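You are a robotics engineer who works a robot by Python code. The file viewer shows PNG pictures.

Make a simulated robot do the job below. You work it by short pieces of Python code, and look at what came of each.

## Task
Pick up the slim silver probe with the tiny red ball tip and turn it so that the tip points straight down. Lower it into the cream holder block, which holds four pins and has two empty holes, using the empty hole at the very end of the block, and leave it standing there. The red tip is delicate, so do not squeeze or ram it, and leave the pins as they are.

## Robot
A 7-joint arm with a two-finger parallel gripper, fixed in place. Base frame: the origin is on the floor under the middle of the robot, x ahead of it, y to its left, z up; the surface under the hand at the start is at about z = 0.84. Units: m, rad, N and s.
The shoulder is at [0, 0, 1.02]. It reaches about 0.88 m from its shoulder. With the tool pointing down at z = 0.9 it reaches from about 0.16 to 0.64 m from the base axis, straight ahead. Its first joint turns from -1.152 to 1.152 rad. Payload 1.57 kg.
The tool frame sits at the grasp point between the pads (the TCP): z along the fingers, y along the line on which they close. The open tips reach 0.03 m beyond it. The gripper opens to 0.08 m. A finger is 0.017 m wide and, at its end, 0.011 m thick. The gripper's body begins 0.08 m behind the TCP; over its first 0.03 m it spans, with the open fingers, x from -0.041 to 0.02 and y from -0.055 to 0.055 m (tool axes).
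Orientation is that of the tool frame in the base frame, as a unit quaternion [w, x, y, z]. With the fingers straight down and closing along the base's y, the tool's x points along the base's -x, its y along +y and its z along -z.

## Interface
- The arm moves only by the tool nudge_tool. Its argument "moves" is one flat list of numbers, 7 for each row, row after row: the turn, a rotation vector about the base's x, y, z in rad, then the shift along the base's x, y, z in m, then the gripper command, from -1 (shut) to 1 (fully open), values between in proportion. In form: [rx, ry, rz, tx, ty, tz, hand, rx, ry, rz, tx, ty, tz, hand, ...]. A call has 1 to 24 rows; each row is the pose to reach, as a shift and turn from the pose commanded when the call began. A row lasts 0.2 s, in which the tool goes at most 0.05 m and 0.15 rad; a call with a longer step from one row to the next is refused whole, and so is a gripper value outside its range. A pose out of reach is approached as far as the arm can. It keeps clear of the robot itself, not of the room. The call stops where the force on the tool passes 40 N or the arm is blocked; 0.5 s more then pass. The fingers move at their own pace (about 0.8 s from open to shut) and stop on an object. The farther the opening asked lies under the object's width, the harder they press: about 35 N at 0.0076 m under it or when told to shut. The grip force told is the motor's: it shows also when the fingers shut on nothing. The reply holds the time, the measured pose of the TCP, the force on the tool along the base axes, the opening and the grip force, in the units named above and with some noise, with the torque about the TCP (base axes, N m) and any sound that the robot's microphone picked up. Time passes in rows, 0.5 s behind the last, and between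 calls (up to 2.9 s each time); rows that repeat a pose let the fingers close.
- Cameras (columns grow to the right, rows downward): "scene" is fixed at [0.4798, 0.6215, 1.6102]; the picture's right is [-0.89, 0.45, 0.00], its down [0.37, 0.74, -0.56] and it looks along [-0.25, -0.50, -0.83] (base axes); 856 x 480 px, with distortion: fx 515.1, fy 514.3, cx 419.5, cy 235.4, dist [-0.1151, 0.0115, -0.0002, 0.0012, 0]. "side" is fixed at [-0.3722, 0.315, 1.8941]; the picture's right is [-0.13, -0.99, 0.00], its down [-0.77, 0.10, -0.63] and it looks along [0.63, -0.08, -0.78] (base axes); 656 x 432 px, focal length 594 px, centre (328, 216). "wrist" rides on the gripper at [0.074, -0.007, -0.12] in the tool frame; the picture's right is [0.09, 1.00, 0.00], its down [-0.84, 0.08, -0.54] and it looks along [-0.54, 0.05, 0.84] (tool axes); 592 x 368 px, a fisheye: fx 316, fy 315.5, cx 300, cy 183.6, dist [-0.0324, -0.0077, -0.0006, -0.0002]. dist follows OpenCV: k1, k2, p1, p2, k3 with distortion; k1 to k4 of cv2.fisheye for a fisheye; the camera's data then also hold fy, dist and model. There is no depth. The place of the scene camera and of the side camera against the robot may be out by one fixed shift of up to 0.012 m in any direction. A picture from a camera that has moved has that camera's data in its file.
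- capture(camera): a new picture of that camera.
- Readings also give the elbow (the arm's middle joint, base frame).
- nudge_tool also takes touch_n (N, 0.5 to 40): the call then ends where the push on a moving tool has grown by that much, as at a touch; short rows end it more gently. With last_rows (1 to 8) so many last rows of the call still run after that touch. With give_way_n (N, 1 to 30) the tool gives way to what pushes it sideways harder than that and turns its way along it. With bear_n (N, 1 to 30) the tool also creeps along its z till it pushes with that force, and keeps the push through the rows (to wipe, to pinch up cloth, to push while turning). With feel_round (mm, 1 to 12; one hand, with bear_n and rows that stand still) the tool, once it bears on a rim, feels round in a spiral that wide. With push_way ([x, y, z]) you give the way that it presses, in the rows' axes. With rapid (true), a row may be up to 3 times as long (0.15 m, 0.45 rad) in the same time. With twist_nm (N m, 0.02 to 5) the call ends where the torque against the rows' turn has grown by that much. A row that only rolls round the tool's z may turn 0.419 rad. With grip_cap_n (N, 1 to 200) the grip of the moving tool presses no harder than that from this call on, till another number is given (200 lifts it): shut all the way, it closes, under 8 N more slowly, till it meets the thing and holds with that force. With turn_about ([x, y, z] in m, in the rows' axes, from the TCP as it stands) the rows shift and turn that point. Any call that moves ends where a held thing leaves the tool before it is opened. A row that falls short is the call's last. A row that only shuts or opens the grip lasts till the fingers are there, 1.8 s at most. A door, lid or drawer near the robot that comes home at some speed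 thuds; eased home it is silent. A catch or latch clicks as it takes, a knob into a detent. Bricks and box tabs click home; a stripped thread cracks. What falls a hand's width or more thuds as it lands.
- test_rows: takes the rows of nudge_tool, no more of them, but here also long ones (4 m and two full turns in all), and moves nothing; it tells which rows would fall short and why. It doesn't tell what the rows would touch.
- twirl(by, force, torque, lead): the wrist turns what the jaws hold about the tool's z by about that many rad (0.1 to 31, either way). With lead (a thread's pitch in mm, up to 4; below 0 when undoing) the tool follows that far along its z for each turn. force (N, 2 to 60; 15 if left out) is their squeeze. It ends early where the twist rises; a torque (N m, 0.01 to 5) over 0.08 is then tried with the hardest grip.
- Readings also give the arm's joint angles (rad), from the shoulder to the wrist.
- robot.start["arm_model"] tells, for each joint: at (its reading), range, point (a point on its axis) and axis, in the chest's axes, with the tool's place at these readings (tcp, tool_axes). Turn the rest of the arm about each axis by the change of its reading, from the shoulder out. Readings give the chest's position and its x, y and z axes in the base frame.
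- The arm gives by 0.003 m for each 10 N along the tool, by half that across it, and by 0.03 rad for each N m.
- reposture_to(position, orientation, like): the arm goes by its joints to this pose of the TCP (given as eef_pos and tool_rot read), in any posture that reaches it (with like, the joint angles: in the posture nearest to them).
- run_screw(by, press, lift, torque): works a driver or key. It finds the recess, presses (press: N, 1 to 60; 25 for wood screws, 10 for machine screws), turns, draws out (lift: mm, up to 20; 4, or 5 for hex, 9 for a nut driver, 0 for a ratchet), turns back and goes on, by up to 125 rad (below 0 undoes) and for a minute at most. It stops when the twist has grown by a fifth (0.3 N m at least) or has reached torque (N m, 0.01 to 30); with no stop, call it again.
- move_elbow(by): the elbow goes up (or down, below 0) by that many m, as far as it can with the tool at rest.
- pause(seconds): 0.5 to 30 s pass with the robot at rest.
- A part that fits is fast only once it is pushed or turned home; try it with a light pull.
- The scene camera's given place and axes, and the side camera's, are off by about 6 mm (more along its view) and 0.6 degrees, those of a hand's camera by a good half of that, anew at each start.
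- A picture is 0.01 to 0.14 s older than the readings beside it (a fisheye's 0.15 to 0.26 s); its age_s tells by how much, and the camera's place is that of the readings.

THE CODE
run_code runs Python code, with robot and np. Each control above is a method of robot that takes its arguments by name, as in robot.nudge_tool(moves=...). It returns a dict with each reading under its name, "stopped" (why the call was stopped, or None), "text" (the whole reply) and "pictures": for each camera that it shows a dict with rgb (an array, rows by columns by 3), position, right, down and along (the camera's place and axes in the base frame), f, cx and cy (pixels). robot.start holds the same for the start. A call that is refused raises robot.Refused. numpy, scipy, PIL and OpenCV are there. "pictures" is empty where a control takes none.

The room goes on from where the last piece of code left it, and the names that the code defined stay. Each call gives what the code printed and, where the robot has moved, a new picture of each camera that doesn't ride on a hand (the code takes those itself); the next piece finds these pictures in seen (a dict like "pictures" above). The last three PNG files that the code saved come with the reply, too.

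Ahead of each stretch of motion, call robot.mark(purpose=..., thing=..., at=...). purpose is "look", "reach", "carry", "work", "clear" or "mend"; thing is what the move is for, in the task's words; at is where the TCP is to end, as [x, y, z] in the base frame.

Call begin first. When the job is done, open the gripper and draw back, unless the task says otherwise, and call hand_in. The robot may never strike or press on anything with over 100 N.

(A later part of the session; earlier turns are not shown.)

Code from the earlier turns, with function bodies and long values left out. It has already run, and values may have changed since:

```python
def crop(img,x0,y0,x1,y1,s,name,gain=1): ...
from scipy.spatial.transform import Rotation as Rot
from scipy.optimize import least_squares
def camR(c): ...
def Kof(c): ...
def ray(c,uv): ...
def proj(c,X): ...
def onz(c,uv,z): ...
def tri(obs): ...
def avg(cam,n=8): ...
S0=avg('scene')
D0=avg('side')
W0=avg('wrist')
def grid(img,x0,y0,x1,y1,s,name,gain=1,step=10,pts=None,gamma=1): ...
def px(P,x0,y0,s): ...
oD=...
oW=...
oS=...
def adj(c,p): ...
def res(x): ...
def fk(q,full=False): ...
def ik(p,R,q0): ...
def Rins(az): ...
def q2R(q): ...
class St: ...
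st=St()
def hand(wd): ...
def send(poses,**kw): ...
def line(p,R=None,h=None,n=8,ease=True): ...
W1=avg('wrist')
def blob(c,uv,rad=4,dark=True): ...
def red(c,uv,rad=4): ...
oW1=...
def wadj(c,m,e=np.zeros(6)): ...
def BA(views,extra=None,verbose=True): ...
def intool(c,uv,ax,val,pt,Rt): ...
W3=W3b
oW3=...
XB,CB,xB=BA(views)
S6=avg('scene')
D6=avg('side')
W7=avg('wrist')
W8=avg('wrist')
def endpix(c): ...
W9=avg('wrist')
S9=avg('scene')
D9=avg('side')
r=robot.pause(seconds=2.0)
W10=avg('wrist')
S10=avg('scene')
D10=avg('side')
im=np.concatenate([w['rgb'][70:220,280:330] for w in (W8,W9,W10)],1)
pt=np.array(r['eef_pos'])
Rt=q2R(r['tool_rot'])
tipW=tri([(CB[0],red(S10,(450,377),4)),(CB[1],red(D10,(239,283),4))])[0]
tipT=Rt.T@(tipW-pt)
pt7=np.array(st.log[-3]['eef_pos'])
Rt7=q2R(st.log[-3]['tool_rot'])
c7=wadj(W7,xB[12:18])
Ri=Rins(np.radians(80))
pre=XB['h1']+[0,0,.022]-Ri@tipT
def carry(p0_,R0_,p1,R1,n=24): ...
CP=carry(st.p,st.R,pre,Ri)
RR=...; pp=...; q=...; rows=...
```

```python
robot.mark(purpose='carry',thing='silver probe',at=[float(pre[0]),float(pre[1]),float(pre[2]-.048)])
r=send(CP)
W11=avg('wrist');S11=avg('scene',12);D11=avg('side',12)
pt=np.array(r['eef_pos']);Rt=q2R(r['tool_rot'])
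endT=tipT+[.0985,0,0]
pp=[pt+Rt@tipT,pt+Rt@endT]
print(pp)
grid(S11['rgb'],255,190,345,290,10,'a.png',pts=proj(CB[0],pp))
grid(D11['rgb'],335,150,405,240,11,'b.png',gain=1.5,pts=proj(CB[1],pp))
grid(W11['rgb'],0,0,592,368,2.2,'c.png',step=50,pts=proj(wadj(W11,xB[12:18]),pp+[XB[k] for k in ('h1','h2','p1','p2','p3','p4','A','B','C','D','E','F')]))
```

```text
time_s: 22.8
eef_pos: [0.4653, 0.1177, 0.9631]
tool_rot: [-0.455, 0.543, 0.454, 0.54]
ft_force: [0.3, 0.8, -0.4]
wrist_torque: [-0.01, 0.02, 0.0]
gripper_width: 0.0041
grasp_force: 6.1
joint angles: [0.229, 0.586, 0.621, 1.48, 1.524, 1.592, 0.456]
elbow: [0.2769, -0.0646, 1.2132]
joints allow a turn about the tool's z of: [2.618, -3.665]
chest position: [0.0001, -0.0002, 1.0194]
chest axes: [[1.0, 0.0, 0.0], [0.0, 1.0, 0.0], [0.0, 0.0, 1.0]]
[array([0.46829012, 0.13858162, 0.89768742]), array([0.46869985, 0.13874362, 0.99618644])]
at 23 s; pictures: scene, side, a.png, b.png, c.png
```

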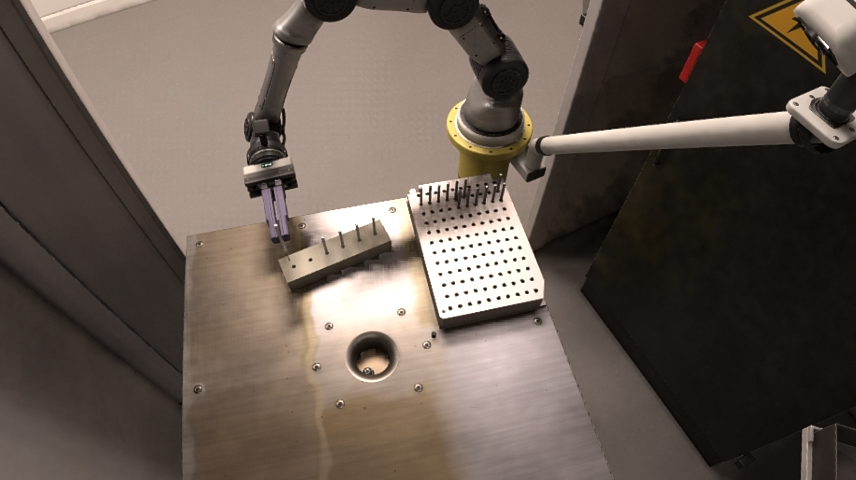

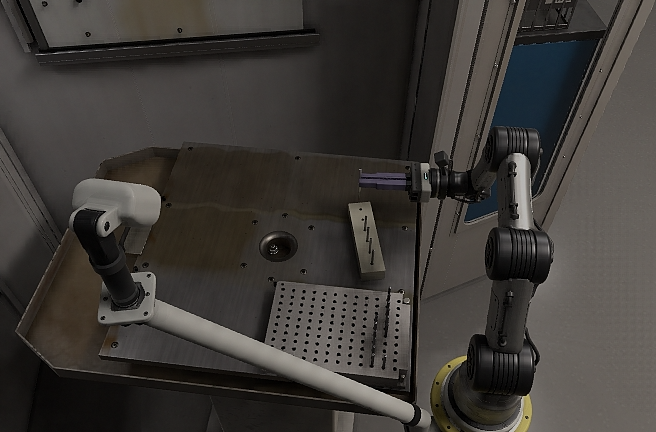

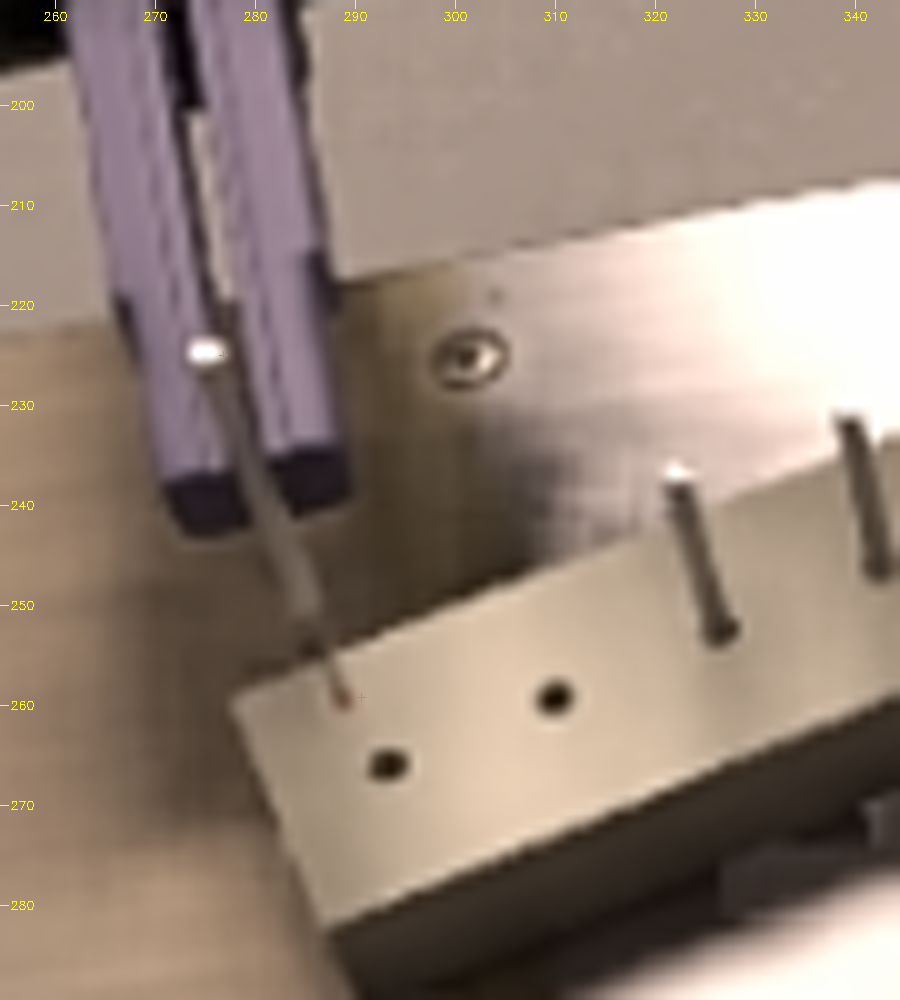

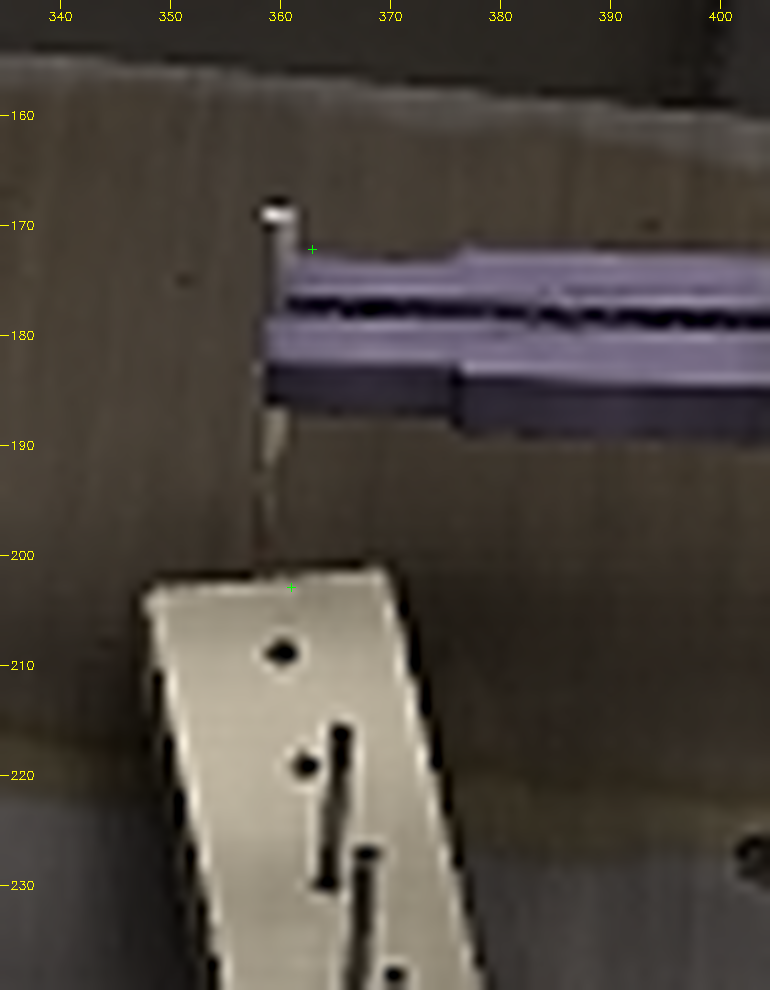

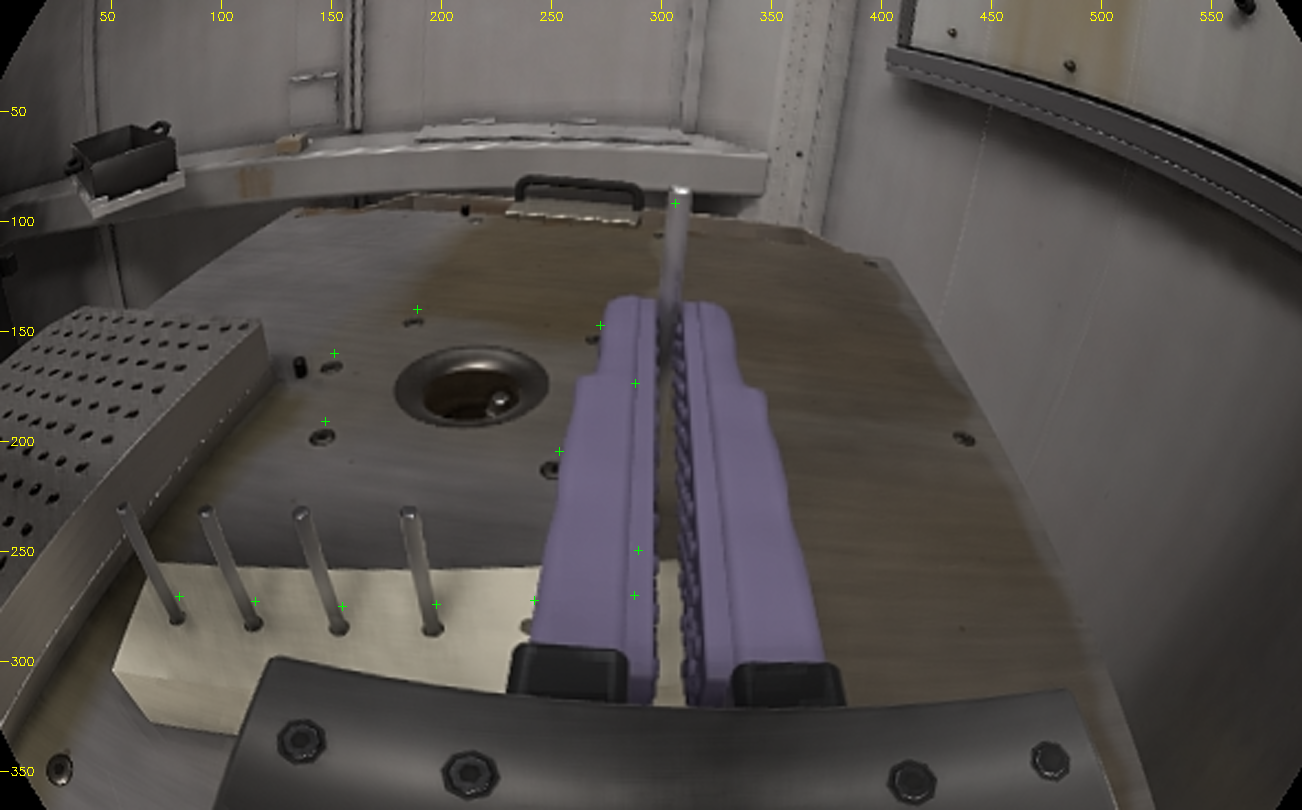

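```python
grid(W11['rgb'],50,210,260,310,6,'a.png',gain=1.4)
grid(W11['rgb'],120,80,330,230,6,'b.png',gain=1.6)
D11=avg('side',40)
im=D11['rgb'].copy()
grid(im,348,160,374,222,18,'c.png',gain=2,gamma=.7,step=5)
rr=im[...,0]-.5*(im[...,1]+im[...,2])
np.set_printoptions(linewidth=200)
print(np.arange(354,364));print(rr[192:204,354:364].round(0))
```

```text
[354 355 356 357 358 359 360 361 362 363]
[[ 9.  9.  9.  9.  8.  8.  8.  8.  8.  9.]
 [ 8.  8.  9.  9.  9.  8.  8.  8.  8.  8.]
 [ 8.  8.  8.  9.  8.  8.  8.  8.  8.  8.]
 [ 8.  8.  8.  8.  8.  8.  8.  8.  8.  9.]
 [ 8.  8.  8.  8.  8.  8.  8.  8.  8.  8.]
 [ 8.  8.  8.  8.  8.  8.  8.  8.  8.  8.]
 [ 7.  8.  8.  9.  9.  9.  8.  8.  8.  8.]
 [ 8.  8.  8.  9. 10. 10.  9.  8.  8.  8.]
 [ 8.  8.  8.  9. 10. 10.  9.  8.  8.  8.]
 [ 8.  8.  8.  9.  9.  9.  8.  8.  8.  8.]
 [ 8.  9.  9.  9.  9.  9.  9.  9.  9.  9.]
 [10. 10. 10. 10. 10. 10. 10. 11. 10. 11.]]
at 23 s; pictures: a.png, b.png, c.png
```

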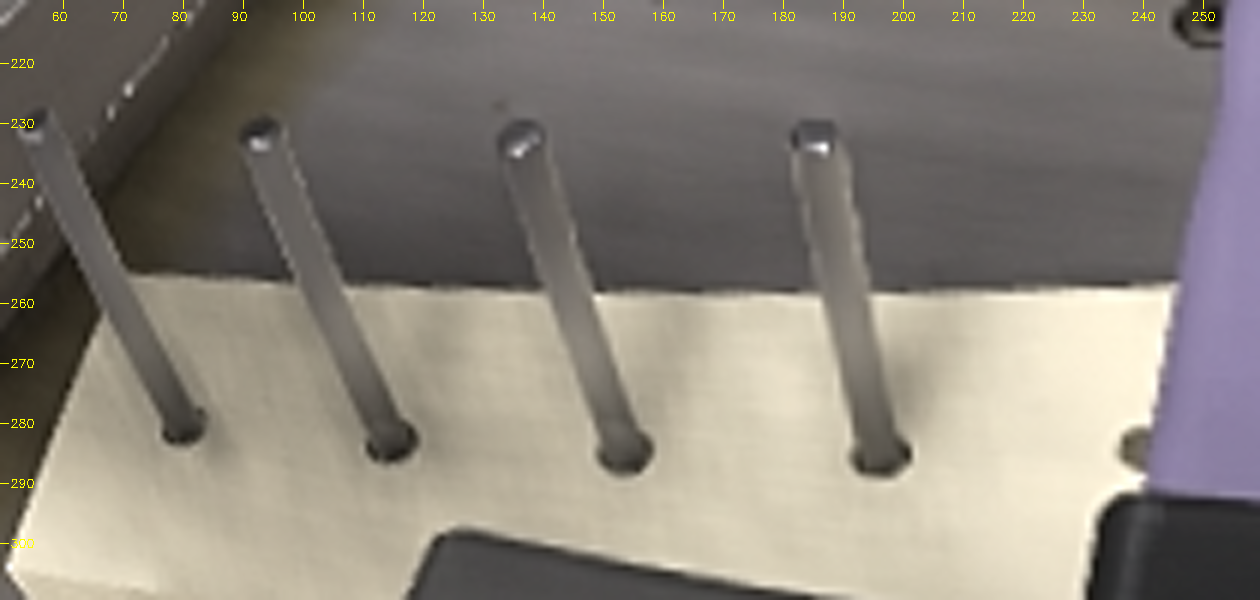

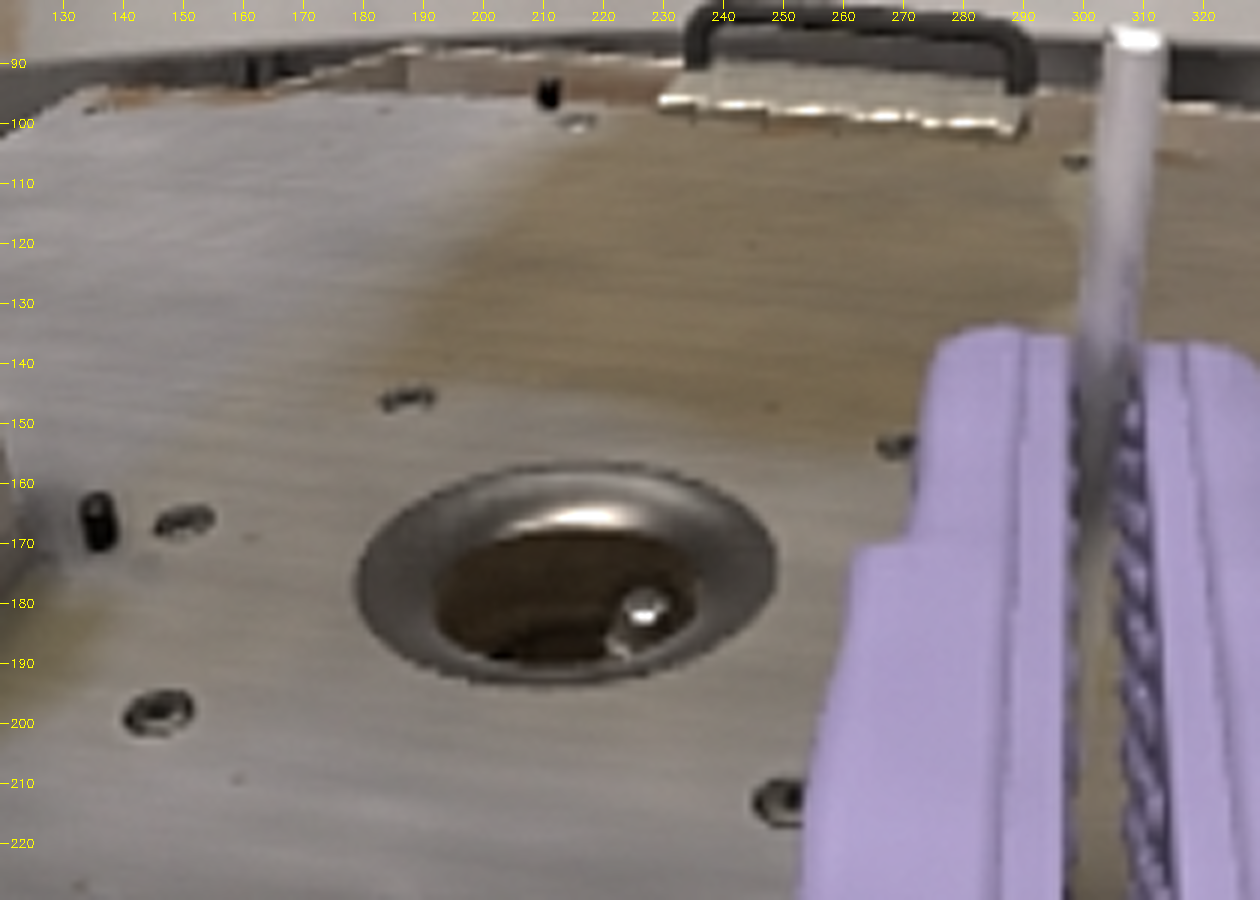

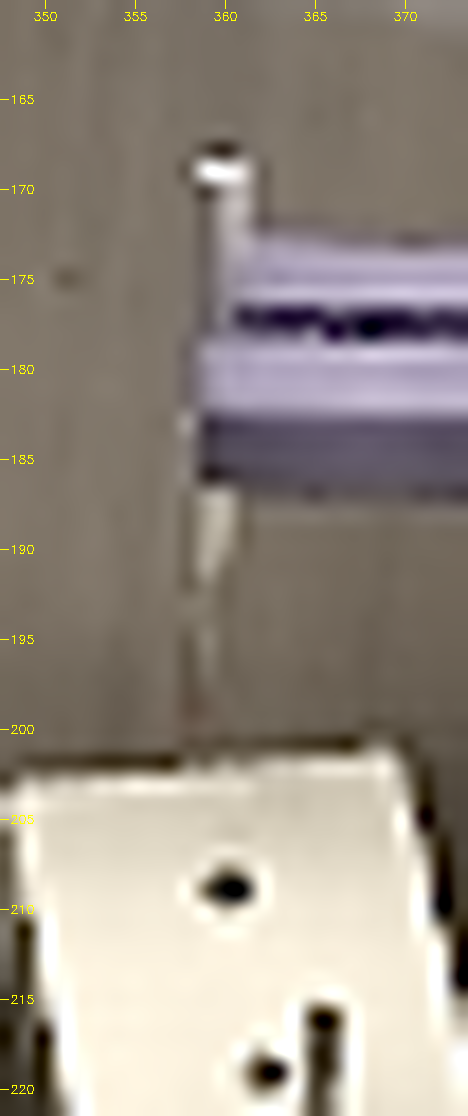

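```python
oW11=dict(p1=px((881,455),50,210,6),p2=px((625,453),50,210,6),p3=px((392,441),50,210,6),p4=px((184,425),50,210,6),h2=np.array([241.3,284.0]),
 D=px((158,711),120,80,6),E=px((184,520),120,80,6),F=px((407,398),120,80,6),J=px((576,123),120,80,6),E11=px((1136,37),120,80,6))
S11=avg('scene',24)
oS11=dict(T11=red(S11,(288.8,259.4),3),E11=blob(S11,(275,224.5),3,False))
oD11=dict(T11=np.array([358.5,199.3]),E11=blob(D11,(359.8,169),2,False))
print(oS11,oD11,blob(S11,oS['h1'],3),oS['h1'],blob(D11,oD['h1'],2),oD['h1'])
oW11['T11']=red(W7,(290,245),4)
oW7=dict(tip2=red(W7,(290,245),4),F=None); 
oS_=dict(oS,**oS11);oD_=dict(oD,**oD11)
views=[('S',S0,oS_),('D',D0,oD_),('W',W0,oW),('W',W1,oW1),('W',W3,oW3),('W',W11,oW11)]
def extra(X,x):
    H=np.array([X[k] for k in ('h1','h2','p1','p2','p3','p4')])
    r=[(H[:-2]-2*H[1:-1]+H[2:]).ravel()/.0003,(H[:,2]-H[:,2].mean())/.0005]
    r.append([(np.linalg.norm(X['T11']-X['E11'])-np.linalg.norm(X['tip']-X['end']))/.0007])
    return np.concatenate(r)
XB,CB,xB=BA(views,extra)
print('tip-hole',XB['T11']-XB['h1'],'axis',XB['E11']-XB['T11'])
print('tip in tool',Rt.T@(XB['T11']-pt),'end',Rt.T@(XB['E11']-pt))
for a,b in (('T11','h1'),('E11','h1')):
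    print(a,tri([(CB[0],oS_[a]),(CB[1],oD_[a])])[0]-tri([(CB[0],oS_[b]),(CB[1],oD_[b])])[0])
```

```text
{'T11': array([289.73627169, 259.80599165]), 'E11': array([274.91341832, 224.47880233])} {'T11': array([358.5, 199.3]), 'E11': array([359.88234517, 169.21904634])} [293.34357625 266.04941473] [293.36405702 266.06520962] [360.17749569 208.79737753] [360.16485553 208.84342416]
cost 23.59134218298687
[[-0.0042  0.0045  0.0034 -0.0007  0.002  -0.0018]
 [-0.003   0.0003  0.0068  0.0028 -0.0005  0.0014]
 [-0.0014 -0.0012  0.0051  0.0057  0.0024  0.0031]]
A [0.4836 0.3791 0.8429] [1.3 0.9 1.3] [[-0.1, -0.0], [-0.1, -0.1], [0.0, -0.1]]
B [0.4947 0.3093 0.8435] [1.3 0.9 1.3] [[0.0, 0.0], [0.0, -0.2], [-0.0, -0.1]]
C [0.4517 0.253  0.8423] [1.3 0.9 1.3] [[0.1, 0.1], [0.2, 0.1], [0.0, 0.2]]
D [0.3355 0.2826 0.8424] [1.3 0.8 1. ] [[0.0, -0.0], [-0.1, -0.1], [-0.0, 0.0], [-0.0, 0.1]]
E [0.3244 0.3524 0.8425] [1.3 0.8 1.1] [[-0.0, 0.0], [0.1, 0.1], [0.1, 0.3], [-0.2, 0.1]]
E11 [0.4697 0.1436 1.0003] [1.2 1.2 0.9] [[0.1, 0.3], [0.3, -0.4], [-0.0, 0.0]]
F [0.3675 0.4088 0.8421] [1.2 0.8 1.1] [[0.0, -0.1], [0.1, 0.1], [0.3, 0.1], [0.1, 0.0], [-0.2, -0.1], [0.2, -0.1]]
G [0.4239 0.0434 0.8425] [1.5 1.3 1.3] [[0.1, 0.1], [0.0, -0.0], [-0.1, 0.0]]
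H [0.2596 0.0851 0.8417] [1.5 1.1 1.4] [[-0.0, 0.0], [-0.1, 0.0], [-0.1, -0.0]]
I [0.1432 0.3985 0.8419] [1.4 1.  1.6] [[-0.2, 0.2], [0.0, 0.0], [-0.1, -0.0]]
J [0.395 0.619 0.842] [1.3 1.1 1.5] [[-0.1, 0.1], [0.1, -0.0], [-0.1, 0.2], [-0.0, -0.1], [0.1, -0.1]]
T11 [0.4686 0.144  0.9018] [1.3 1.  0.9] [[-0.1, -0.2], [-0.2, 0.6], [0.1, -0.1]]
d1 [0.1957 0.5015 0.8405] [1.3 0.8 4.4] [[0.1, 0.0], [-0.1, -0.0]]
d2 [0.2599 0.4599 0.841 ] [1.4 0.9 2. ] [[-0.2, -0.0], [0.2, 0.0]]
end [0.2191 0.4969 0.8443] [1.2 0.7 1.5] [[0.2, 0.1], [-0.2, -0.0], [-0.1, -0.3], [0.1, 0.2]]
h1 [0.467  0.1391 0.8722] [1.3 1.  0.9] [[-0.1, 0.0], [-0.0, -0.1], [0.1, -0.1]]
h2 [0.437  0.1391 0.8721] [1.3 0.9 0.8] [[-0.1, 0.0], [-0.0, -0.1], [0.0, -0.1], [-0.1, 0.2]]
p1 [0.407  0.1391 0.8719] [1.3 0.9 0.8] [[0.1, 0.1], [0.1, -0.1], [0.0, -0.1]]
p2 [0.3769 0.1393 0.8718] [1.3 0.9 0.8] [[0.1, -0.1], [0.0, 0.0], [0.1, -0.1]]
p3 [0.3468 0.1394 0.8717] [1.3 0.9 0.9] [[-0.1, -0.2], [-0.2, 0.2], [-0.1, 0.0]]
p4 [0.3168 0.1395 0.8717] [1.4 0.9 0.9] [[0.0, 0.0], [-0.3, 0.1], [-0.1, -0.0], [0.0, -0.0]]
pl [0.2835 0.3288 0.8826] [1.2 0.8 1.1] [[-0.0, -0.2], [0.1, -0.1], [0.1, -0.1], [0.2, -0.0]]
q [0.2715 0.3288 0.8825] [1.3 0.8 1.1] [[0.0, 0.0], [-0.0, -0.0], [-0.1, -0.0], [0.0, 0.0]]
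s1 [0.3104 0.608  0.8416] [1.3 1.1 1.7] [[-0.1, -0.0], [-0.0, 0.0], [0.1, -0.0]]
s2 [0.3259 0.6414 0.8409] [1.4 1.2 1.8] [[0.0, -0.0], [-0.0, 0.1], [0.0, -0.1]]
s3 [0.3235 0.6008 0.8416] [1.3 1.  1.7] [[-0.1, 0.0], [-0.1, -0.1], [0.1, 0.0]]
tip [0.2971 0.4372 0.8448] [1.2 0.7 1.2] [[-0.0, 0.0], [-0.1, -0.0], [0.0, 0.1], [0.1, 0.0], [-0.1, -0.0]]
tip-hole [0.00156264 0.00497851 0.02963978] axis [ 0.00108672 -0.00046528  0.09849263]
tip in tool [-0.06122309 -0.00109686  0.02665253] end [ 0.03727231 -0.00032134  0.02615214]
T11 [0.0021675  0.00513689 0.03036899]
E11 [0.00257883 0.00473751 0.12798419]
at 23 s; pictures: none, as the robot has not moved
```

```python
oS11['T11']=np.array([288.9,259.5]); oS_=dict(oS,**oS11)
views[0]=('S',S0,oS_)
XB,CB,xB=BA(views,extra,False)
off=XB['T11']-XB['h1'];print(off,XB['E11']-XB['T11'])
tipT=Rt.T@(XB['T11']-pt);endT=Rt.T@(XB['E11']-pt)
r=send(line(st.p+[-off[0],-off[1],-(off[2]-.0075)],n=6)+[(st.p+[-off[0],-off[1],-(off[2]-.0075)],st.R.copy(),st.h)])
W12=avg('wrist');S12=avg('scene',24);D12=avg('side',30)
pt12=np.array(r['eef_pos']);Rt12=q2R(r['tool_rot'])
pp=[pt12+Rt12@tipT,pt12+Rt12@endT];print(pp[0]-XB['h1'],pp[1]-pp[0])
print(proj(CB[0],pp),proj(CB[1],pp))
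grid(S12['rgb'],268,222,318,276,18,'a.png',step=5)
grid(D12['rgb'],345,168,380,222,18,'b.png',gain=1.5,gamma=.8,step=5)
grid(W12['rgb'],40,70,360,320,4,'c.png',step=20,gain=1.3,pts=proj(wadj(W12,xB[12:18]),pp+[XB[k] for k in ('h1','h2','p1','p2','p3','p4','C','D','E','F')]))
```

```text
[0.00170634 0.00462102 0.03006155] [ 1.05706239e-03 -2.90063011e-05  9.82938482e-02]
time_s: 24.3
eef_pos: [0.4643, 0.1141, 0.9405]
tool_rot: [-0.454, 0.543, 0.454, 0.541]
ft_force: [-1.1, -0.3, -0.2]
wrist_torque: [-0.03, 0.0, 0.01]
gripper_width: 0.0041
grasp_force: 5.5
joint angles: [0.237, 0.635, 0.637, 1.456, 1.513, 1.593, 0.415]
elbow: [0.2884, -0.068, 1.1954]
joints allow a turn about the tool's z of: [2.618, -3.665]
chest position: [0.0001, -0.0002, 1.0194]
chest axes: [[1.0, 0.0, 0.0], [0.0, 1.0, 0.0], [0.0, 0.0, 1.0]]
[0.00087986 0.00100321 0.00746387] [ 8.60956604e-04 -1.34131866e-05  9.82957649e-02]
[[291.94675028 264.50252065]
 [278.24687159 231.35076663]] [[359.7636198  206.40720265]
 [361.49633694 176.27266124]]
at 24 s; pictures: scene, side, a.png, b.png, c.png
```

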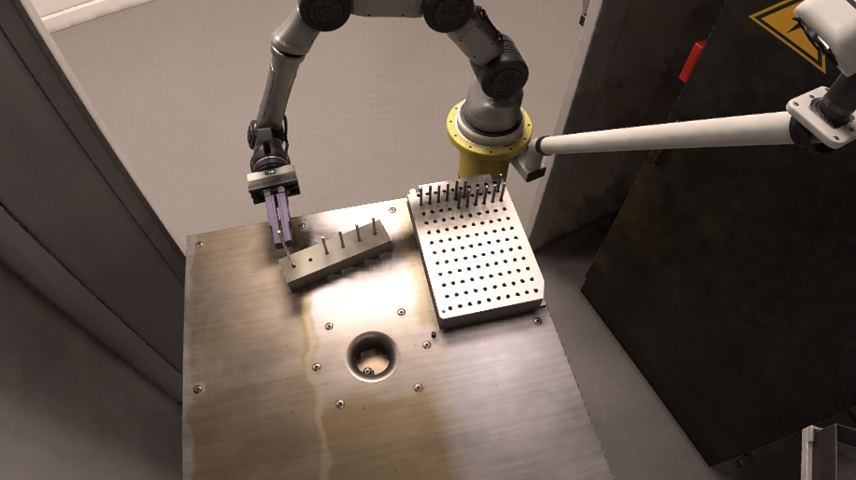

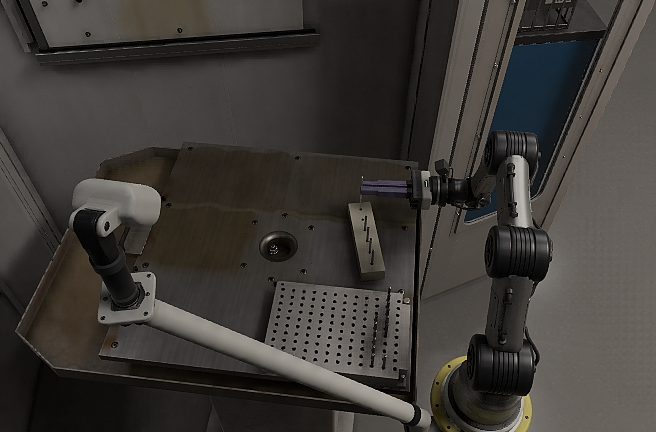

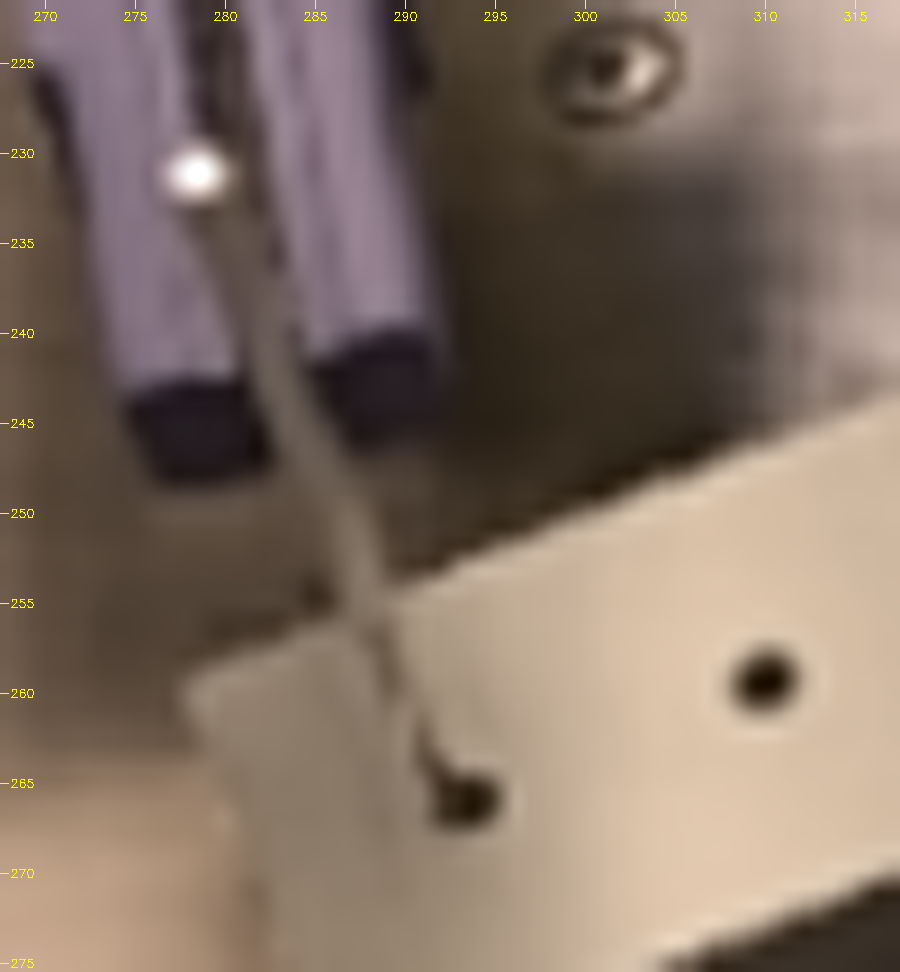

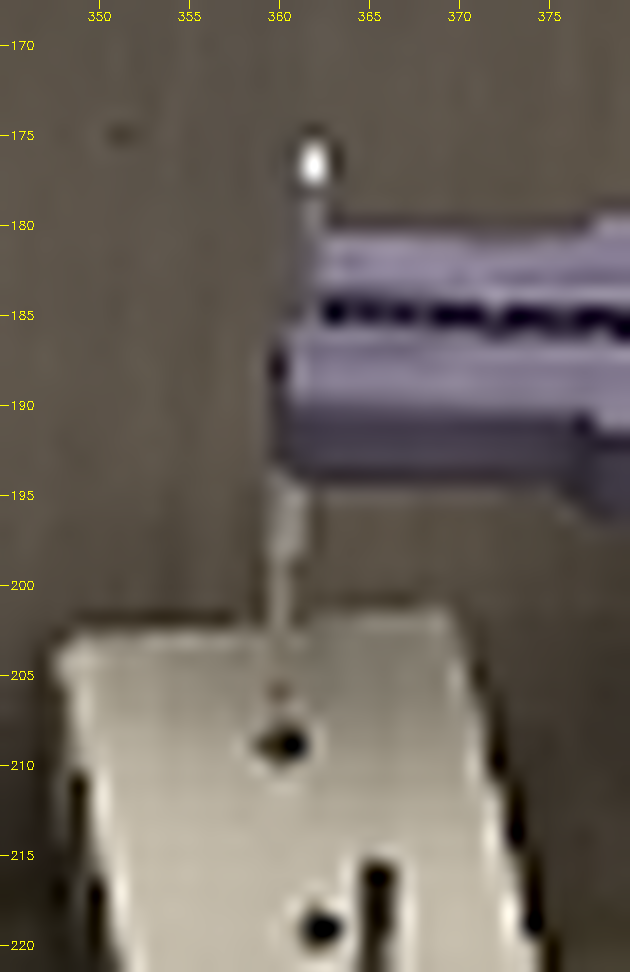

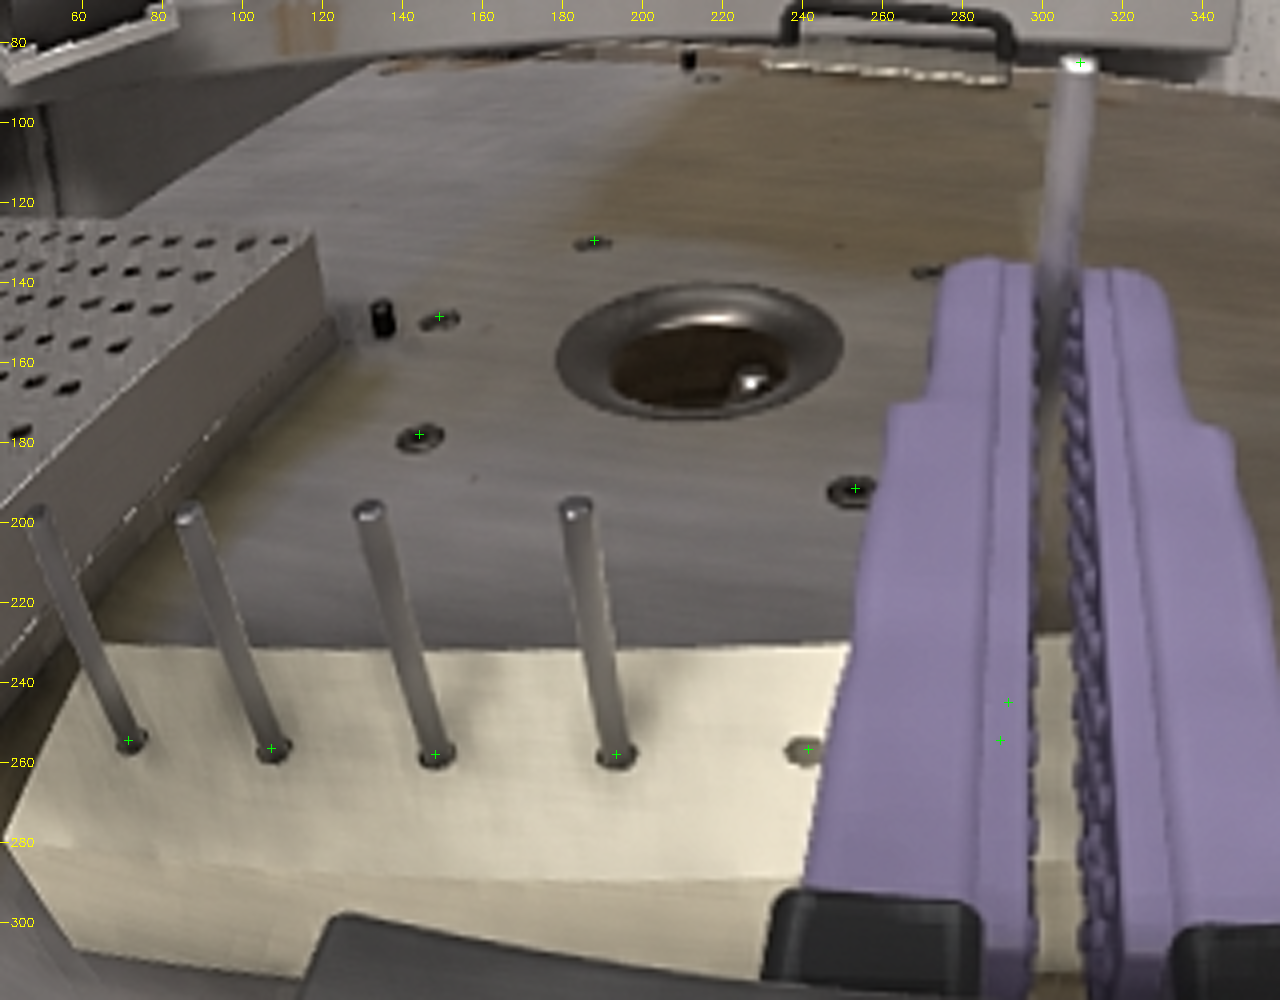

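```python
hole=tri([(CB[0],oS['h1']),(CB[1],oD['h1'])])[0]
T12=tri([(CB[0],np.array([291.6,264.3])),(CB[1],np.array([360.0,205.95]))]);E12=tri([(CB[0],blob(S12,(278.4,231.1),3,False)),(CB[1],blob(D12,(361.9,176.5),2,False))])
print(T12[0]-hole,T12[1],E12[0]-hole,E12[1])
o1=pt12+Rt12@tipT-XB['h1']; o=.5*(o1+T12[0]-hole);print(o)
a=st.p+[-o[0],-o[1],0]
dz=[.0015,.003,.0043,.0053,.0061,.0069,.0077,.0087,.010,.0115,.013,.0145,.016,.0175,.019,.0205,.022,.023]
L=[(st.p+(a-st.p)*min(1,(i+1)/2)+[0,0,-z],st.R.copy(),st.h) for i,z in enumerate(dz)]
r=send(L,touch_n=1.5)
def look(tag=''):
    global Wn,Sn,Dn,ptn,Rtn
    Wn=avg('wrist');Sn=avg('scene',24);Dn=avg('side',30)
    ptn=np.array(st.r['eef_pos']);Rtn=q2R(st.r['tool_rot'])
    pp=[ptn+Rtn@tipT,ptn+Rtn@endT];print('tip-hole',pp[0]-XB['h1'],'axis',pp[1]-pp[0])
    print(proj(CB[0],pp),proj(CB[1],pp))
    grid(Sn['rgb'],268,222,318,276,18,'a.png',step=5)
    grid(Dn['rgb'],345,168,380,222,18,'b.png',gain=1.5,gamma=.8,step=5)
    grid(Wn['rgb'],40,70,360,320,4,'c.png',step=20,gain=1.3,pts=proj(wadj(Wn,xB[12:18]),pp+[XB[k] for k in ('h1','h2','p1','p2','p3','p4','C','D','E','F')]))
look()
```

```text
[0.00171016 0.0005219  0.00803482] [array([-0.1, -0.1]), array([-0.1,  0.1])] [ 0.0017876  -0.00021077  0.10451399] [array([0.1, 0. ]), array([ 0., -0.])]
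[0.00129501 0.00076255 0.00774934]
time_s: 28.1
eef_pos: [0.4623, 0.1149, 0.9174]
tool_rot: [-0.455, 0.544, 0.454, 0.54]
ft_force: [-0.5, 0.1, -0.9]
wrist_torque: [0.0, -0.01, -0.04]
gripper_width: 0.0041
grasp_force: 5.4
joint angles: [0.241, 0.686, 0.653, 1.428, 1.511, 1.592, 0.377]
elbow: [0.296, -0.0708, 1.1812]
joints allow a turn about the tool's z of: [2.618, -3.665]
chest position: [0.0001, -0.0002, 1.0194]
chest axes: [[1.0, 0.0, 0.0], [0.0, 1.0, 0.0], [0.0, 0.0, 1.0]]
tip-hole [-0.00133583  0.00176246 -0.01566583] axis [1.16321878e-03 5.94207806e-05 9.82926356e-02]
[[296.07353721 271.29634357]
 [282.9162434  239.74740618]] [[359.19579314 213.7180766 ]
 [360.81635339 184.30822206]]
at 28 s; pictures: scene, side, a.png, b.png, c.png
```

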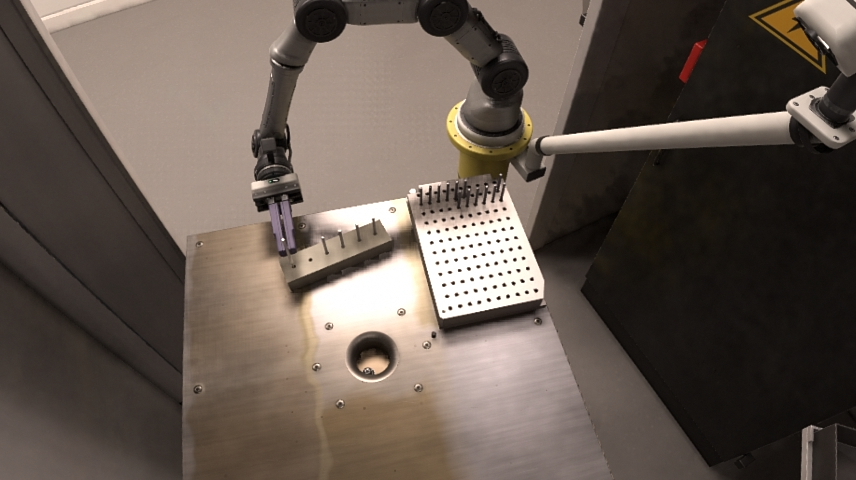

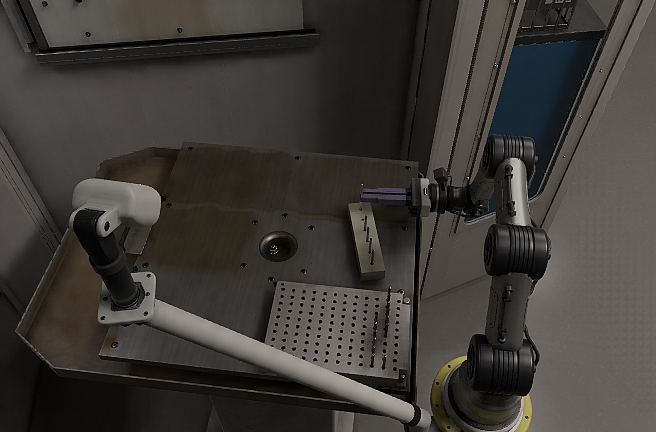

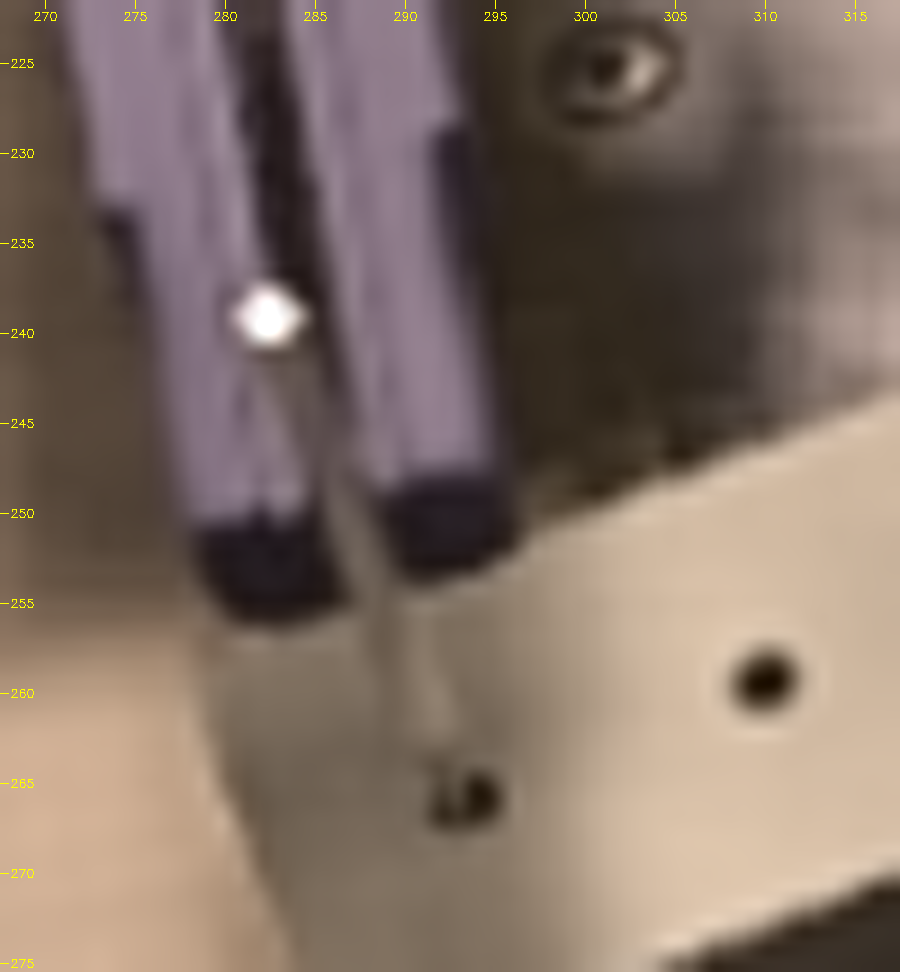

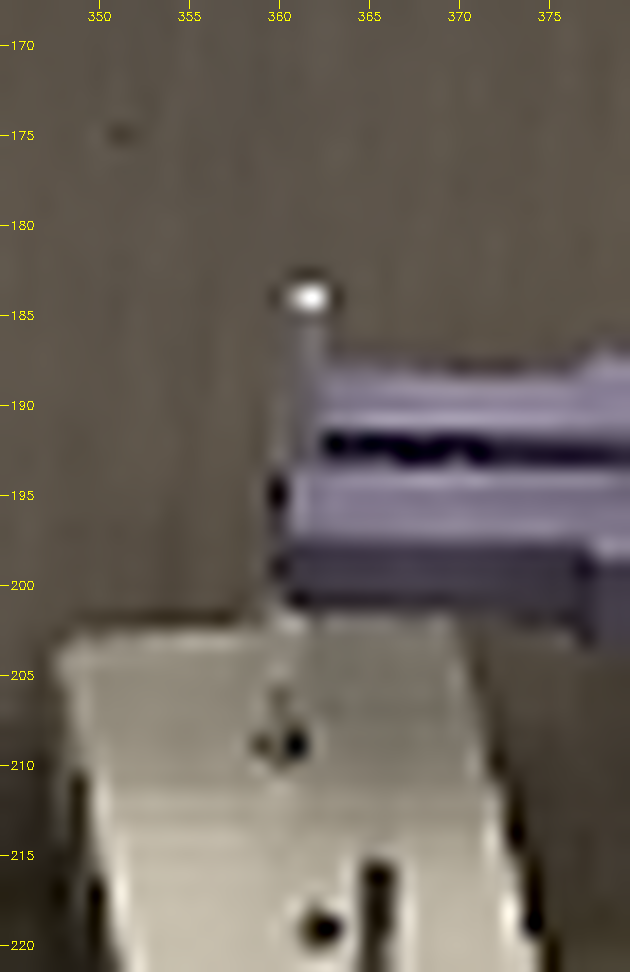

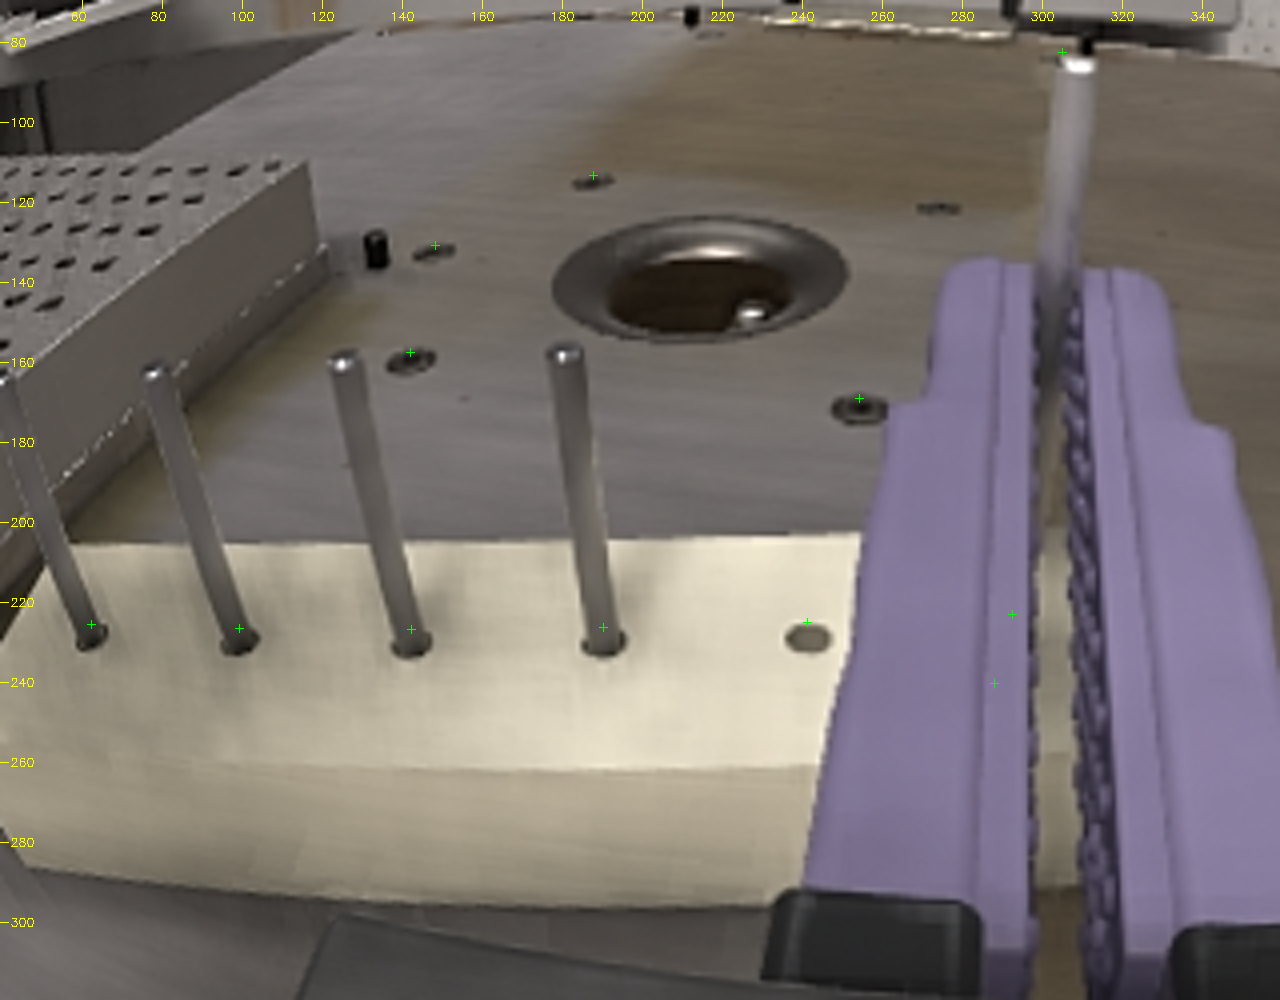

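```python
for W_,p_,R_ in ((W11,pt,Rt),(W12,pt12,Rt12),(Wn,ptn,Rtn)): print(R_.T@(W_['position']-p_),W_['position'],W_['age_s'])
Wm=avg('wrist');Sm=avg('scene',30);Dm=avg('side',30);print(Wm['position'])
En=tri([(CB[0],blob(Sm,(282.4,239),3,False)),(CB[1],blob(Dm,(361.6,184),2,False))]);print(En[0]-hole,En[1],'before',E12[0]-hole)
# wrist: pose from the holes, probe from its fixed place in the camera frame
ow=dict(h2=px((808,638),40,70,4),p1=px((604,643),40,70,4),p2=px((411,645),40,70,4),p3=px((239,641),40,70,4),p4=px((91,636),40,70,4),C=px((860,409),40,70,4),D=px((411,360),40,70,4),E=px((434,252),40,70,4),F=px((592,182),40,70,4),A=px((939,208),40,70,4))
def pose_from(W_,ow):
    f=lambda e:np.r_[((proj(wadj(W_,xB[12:18],e),[XB[k] for k in ow])-np.array(list(ow.values())))/.3).ravel(),e[:3]/.003,e[3:]/.005]
    s=least_squares(f,np.zeros(6),x_scale=.001);return wadj(W_,xB[12:18],s.x),s
c11=CB[5];Tc=camR(c11).T@(XB['T11']-c11['position']);Ec=camR(c11).T@(XB['E11']-c11['position'])
cn,s_=pose_from(Wn,ow);print(s_.cost,s_.x.round(4))
print('tip',cn['position']+camR(cn)@Tc-XB['h1'],'end',cn['position']+camR(cn)@Ec-XB['h1'])
c=CB[4]
sh=onz(c,(294,216.3),XB['tip'][2]);print('neck length from ball centre',np.linalg.norm(sh-XB['tip']))
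print('block bottom edge',onz(cn,px((700,907),40,70,4),.842),'top edge',onz(cn,px((700,769),40,70,4),.872))
grid(Wm['rgb'],40,70,360,320,4,'c.png',step=20,gain=1.3,pts=proj(wadj(Wm,xB[12:18]),[XB[k] for k in ('h1','h2','p1','p2','p3','p4','C','D','E','F')]))
```

```text
[ 0.075091   -0.00764713 -0.11986485] [0.4373 0.0011 1.0385] 0.207
[ 0.07512849 -0.00726528 -0.11925811] [ 0.4364 -0.0019  1.0159] 0.208
[ 0.0747525  -0.00558181 -0.12335152] [ 0.4357 -0.0054  0.9926] 0.211
[ 0.4357 -0.0054  0.9926]
[ 0.00065249 -0.00027223  0.08229827] [array([-0.2, -0.1]), array([-0.1,  0.1])] before [ 0.0017876  -0.00021077  0.10451399]
2.8537818768352756 [-0.0004  0.0014  0.0014  0.0021 -0.0036  0.0007]
tip [-0.00044131 -0.00023042 -0.01440251] end [ 0.00050694 -0.00035389  0.08389237]
neck length from ball centre 0.028500463410581014
block bottom edge [0.41878725 0.11380782 0.842     ] top edge [0.42182959 0.11383574 0.872     ]
at 28 s; pictures: c.png
```

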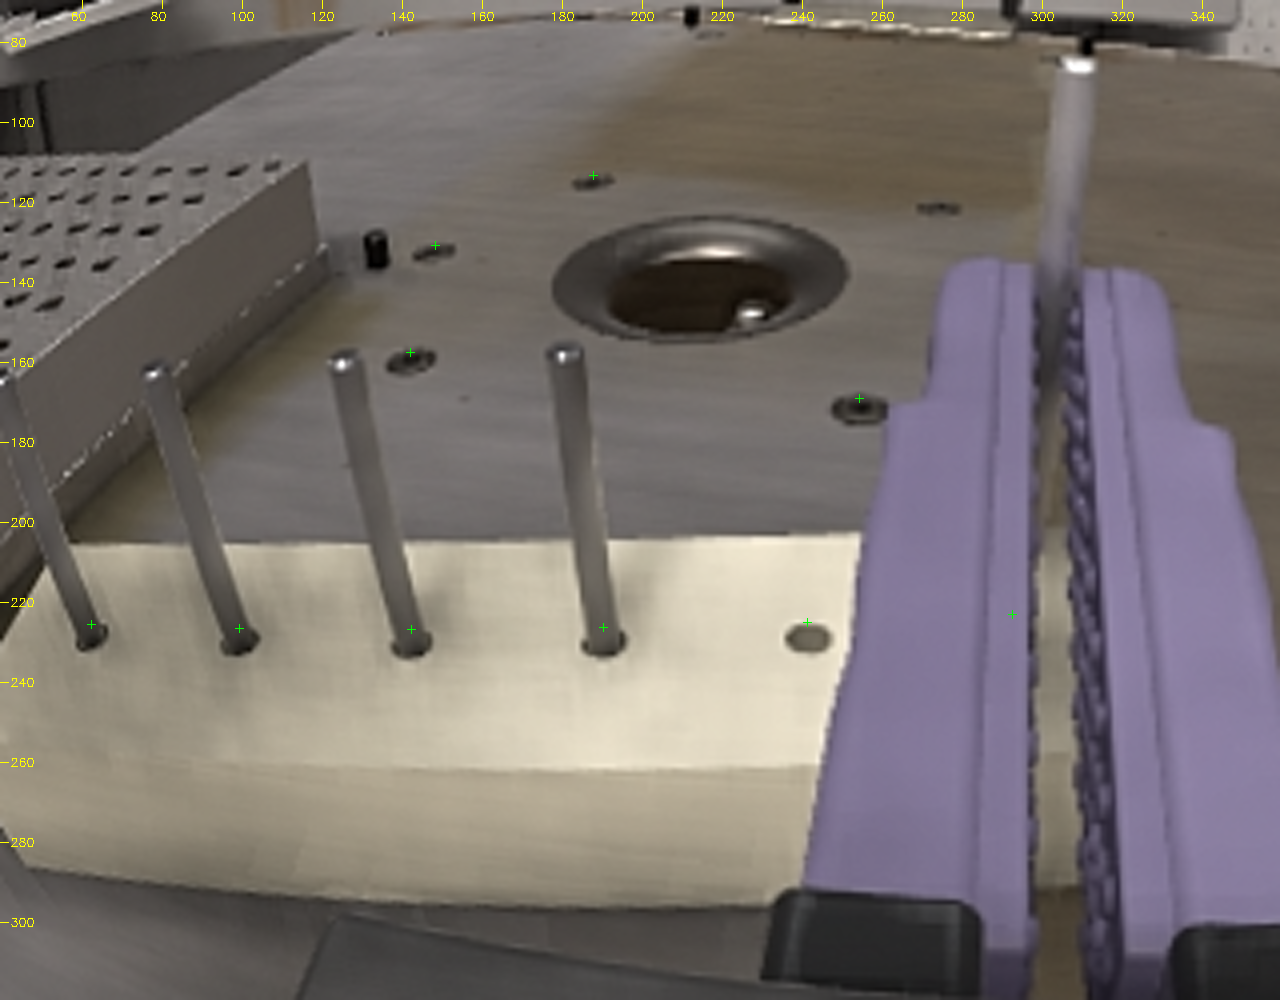

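```python
r=send(line(st.p+[0,0,-.0096],n=24,ease=False),touch_n=1.2)
if r['stopped'] is None:
    r=send(line(st.p+[0,0,-.0056],n=16,ease=False),touch_n=1.2)
look()
```

```text
time_s: 31.8
eef_pos: [0.4629, 0.1133, 0.913]
tool_rot: [-0.454, 0.544, 0.453, 0.541]
ft_force: [0.2, -0.8, 0.4]
wrist_torque: [0.01, -0.02, -0.02]
gripper_width: 0.0041
grasp_force: 5.5
joint angles: [0.243, 0.698, 0.654, 1.421, 1.51, 1.593, 0.37]
elbow: [0.2953, -0.0719, 1.174]
joints allow a turn about the tool's z of: [2.618, -3.665]
chest position: [0.0001, -0.0002, 1.0194]
chest axes: [[1.0, 0.0, 0.0], [0.0, 1.0, 0.0], [0.0, 0.0, 1.0]]
stopped in row 16: the force on the tool changed by as much as was asked; the commanded pose now lies on the row's line, as far along as the tool got
tip-hole [-0.00058946  0.00020674 -0.02003865] axis [ 1.05654671e-03 -3.24310678e-05  9.82938527e-02]
[[295.87073907 272.04007476]
 [282.80607092 240.66571163]] [[359.74494231 214.61441216]
 [361.44293907 185.38102197]]
at 32 s; pictures: scene, side, a.png, b.png, c.png
```

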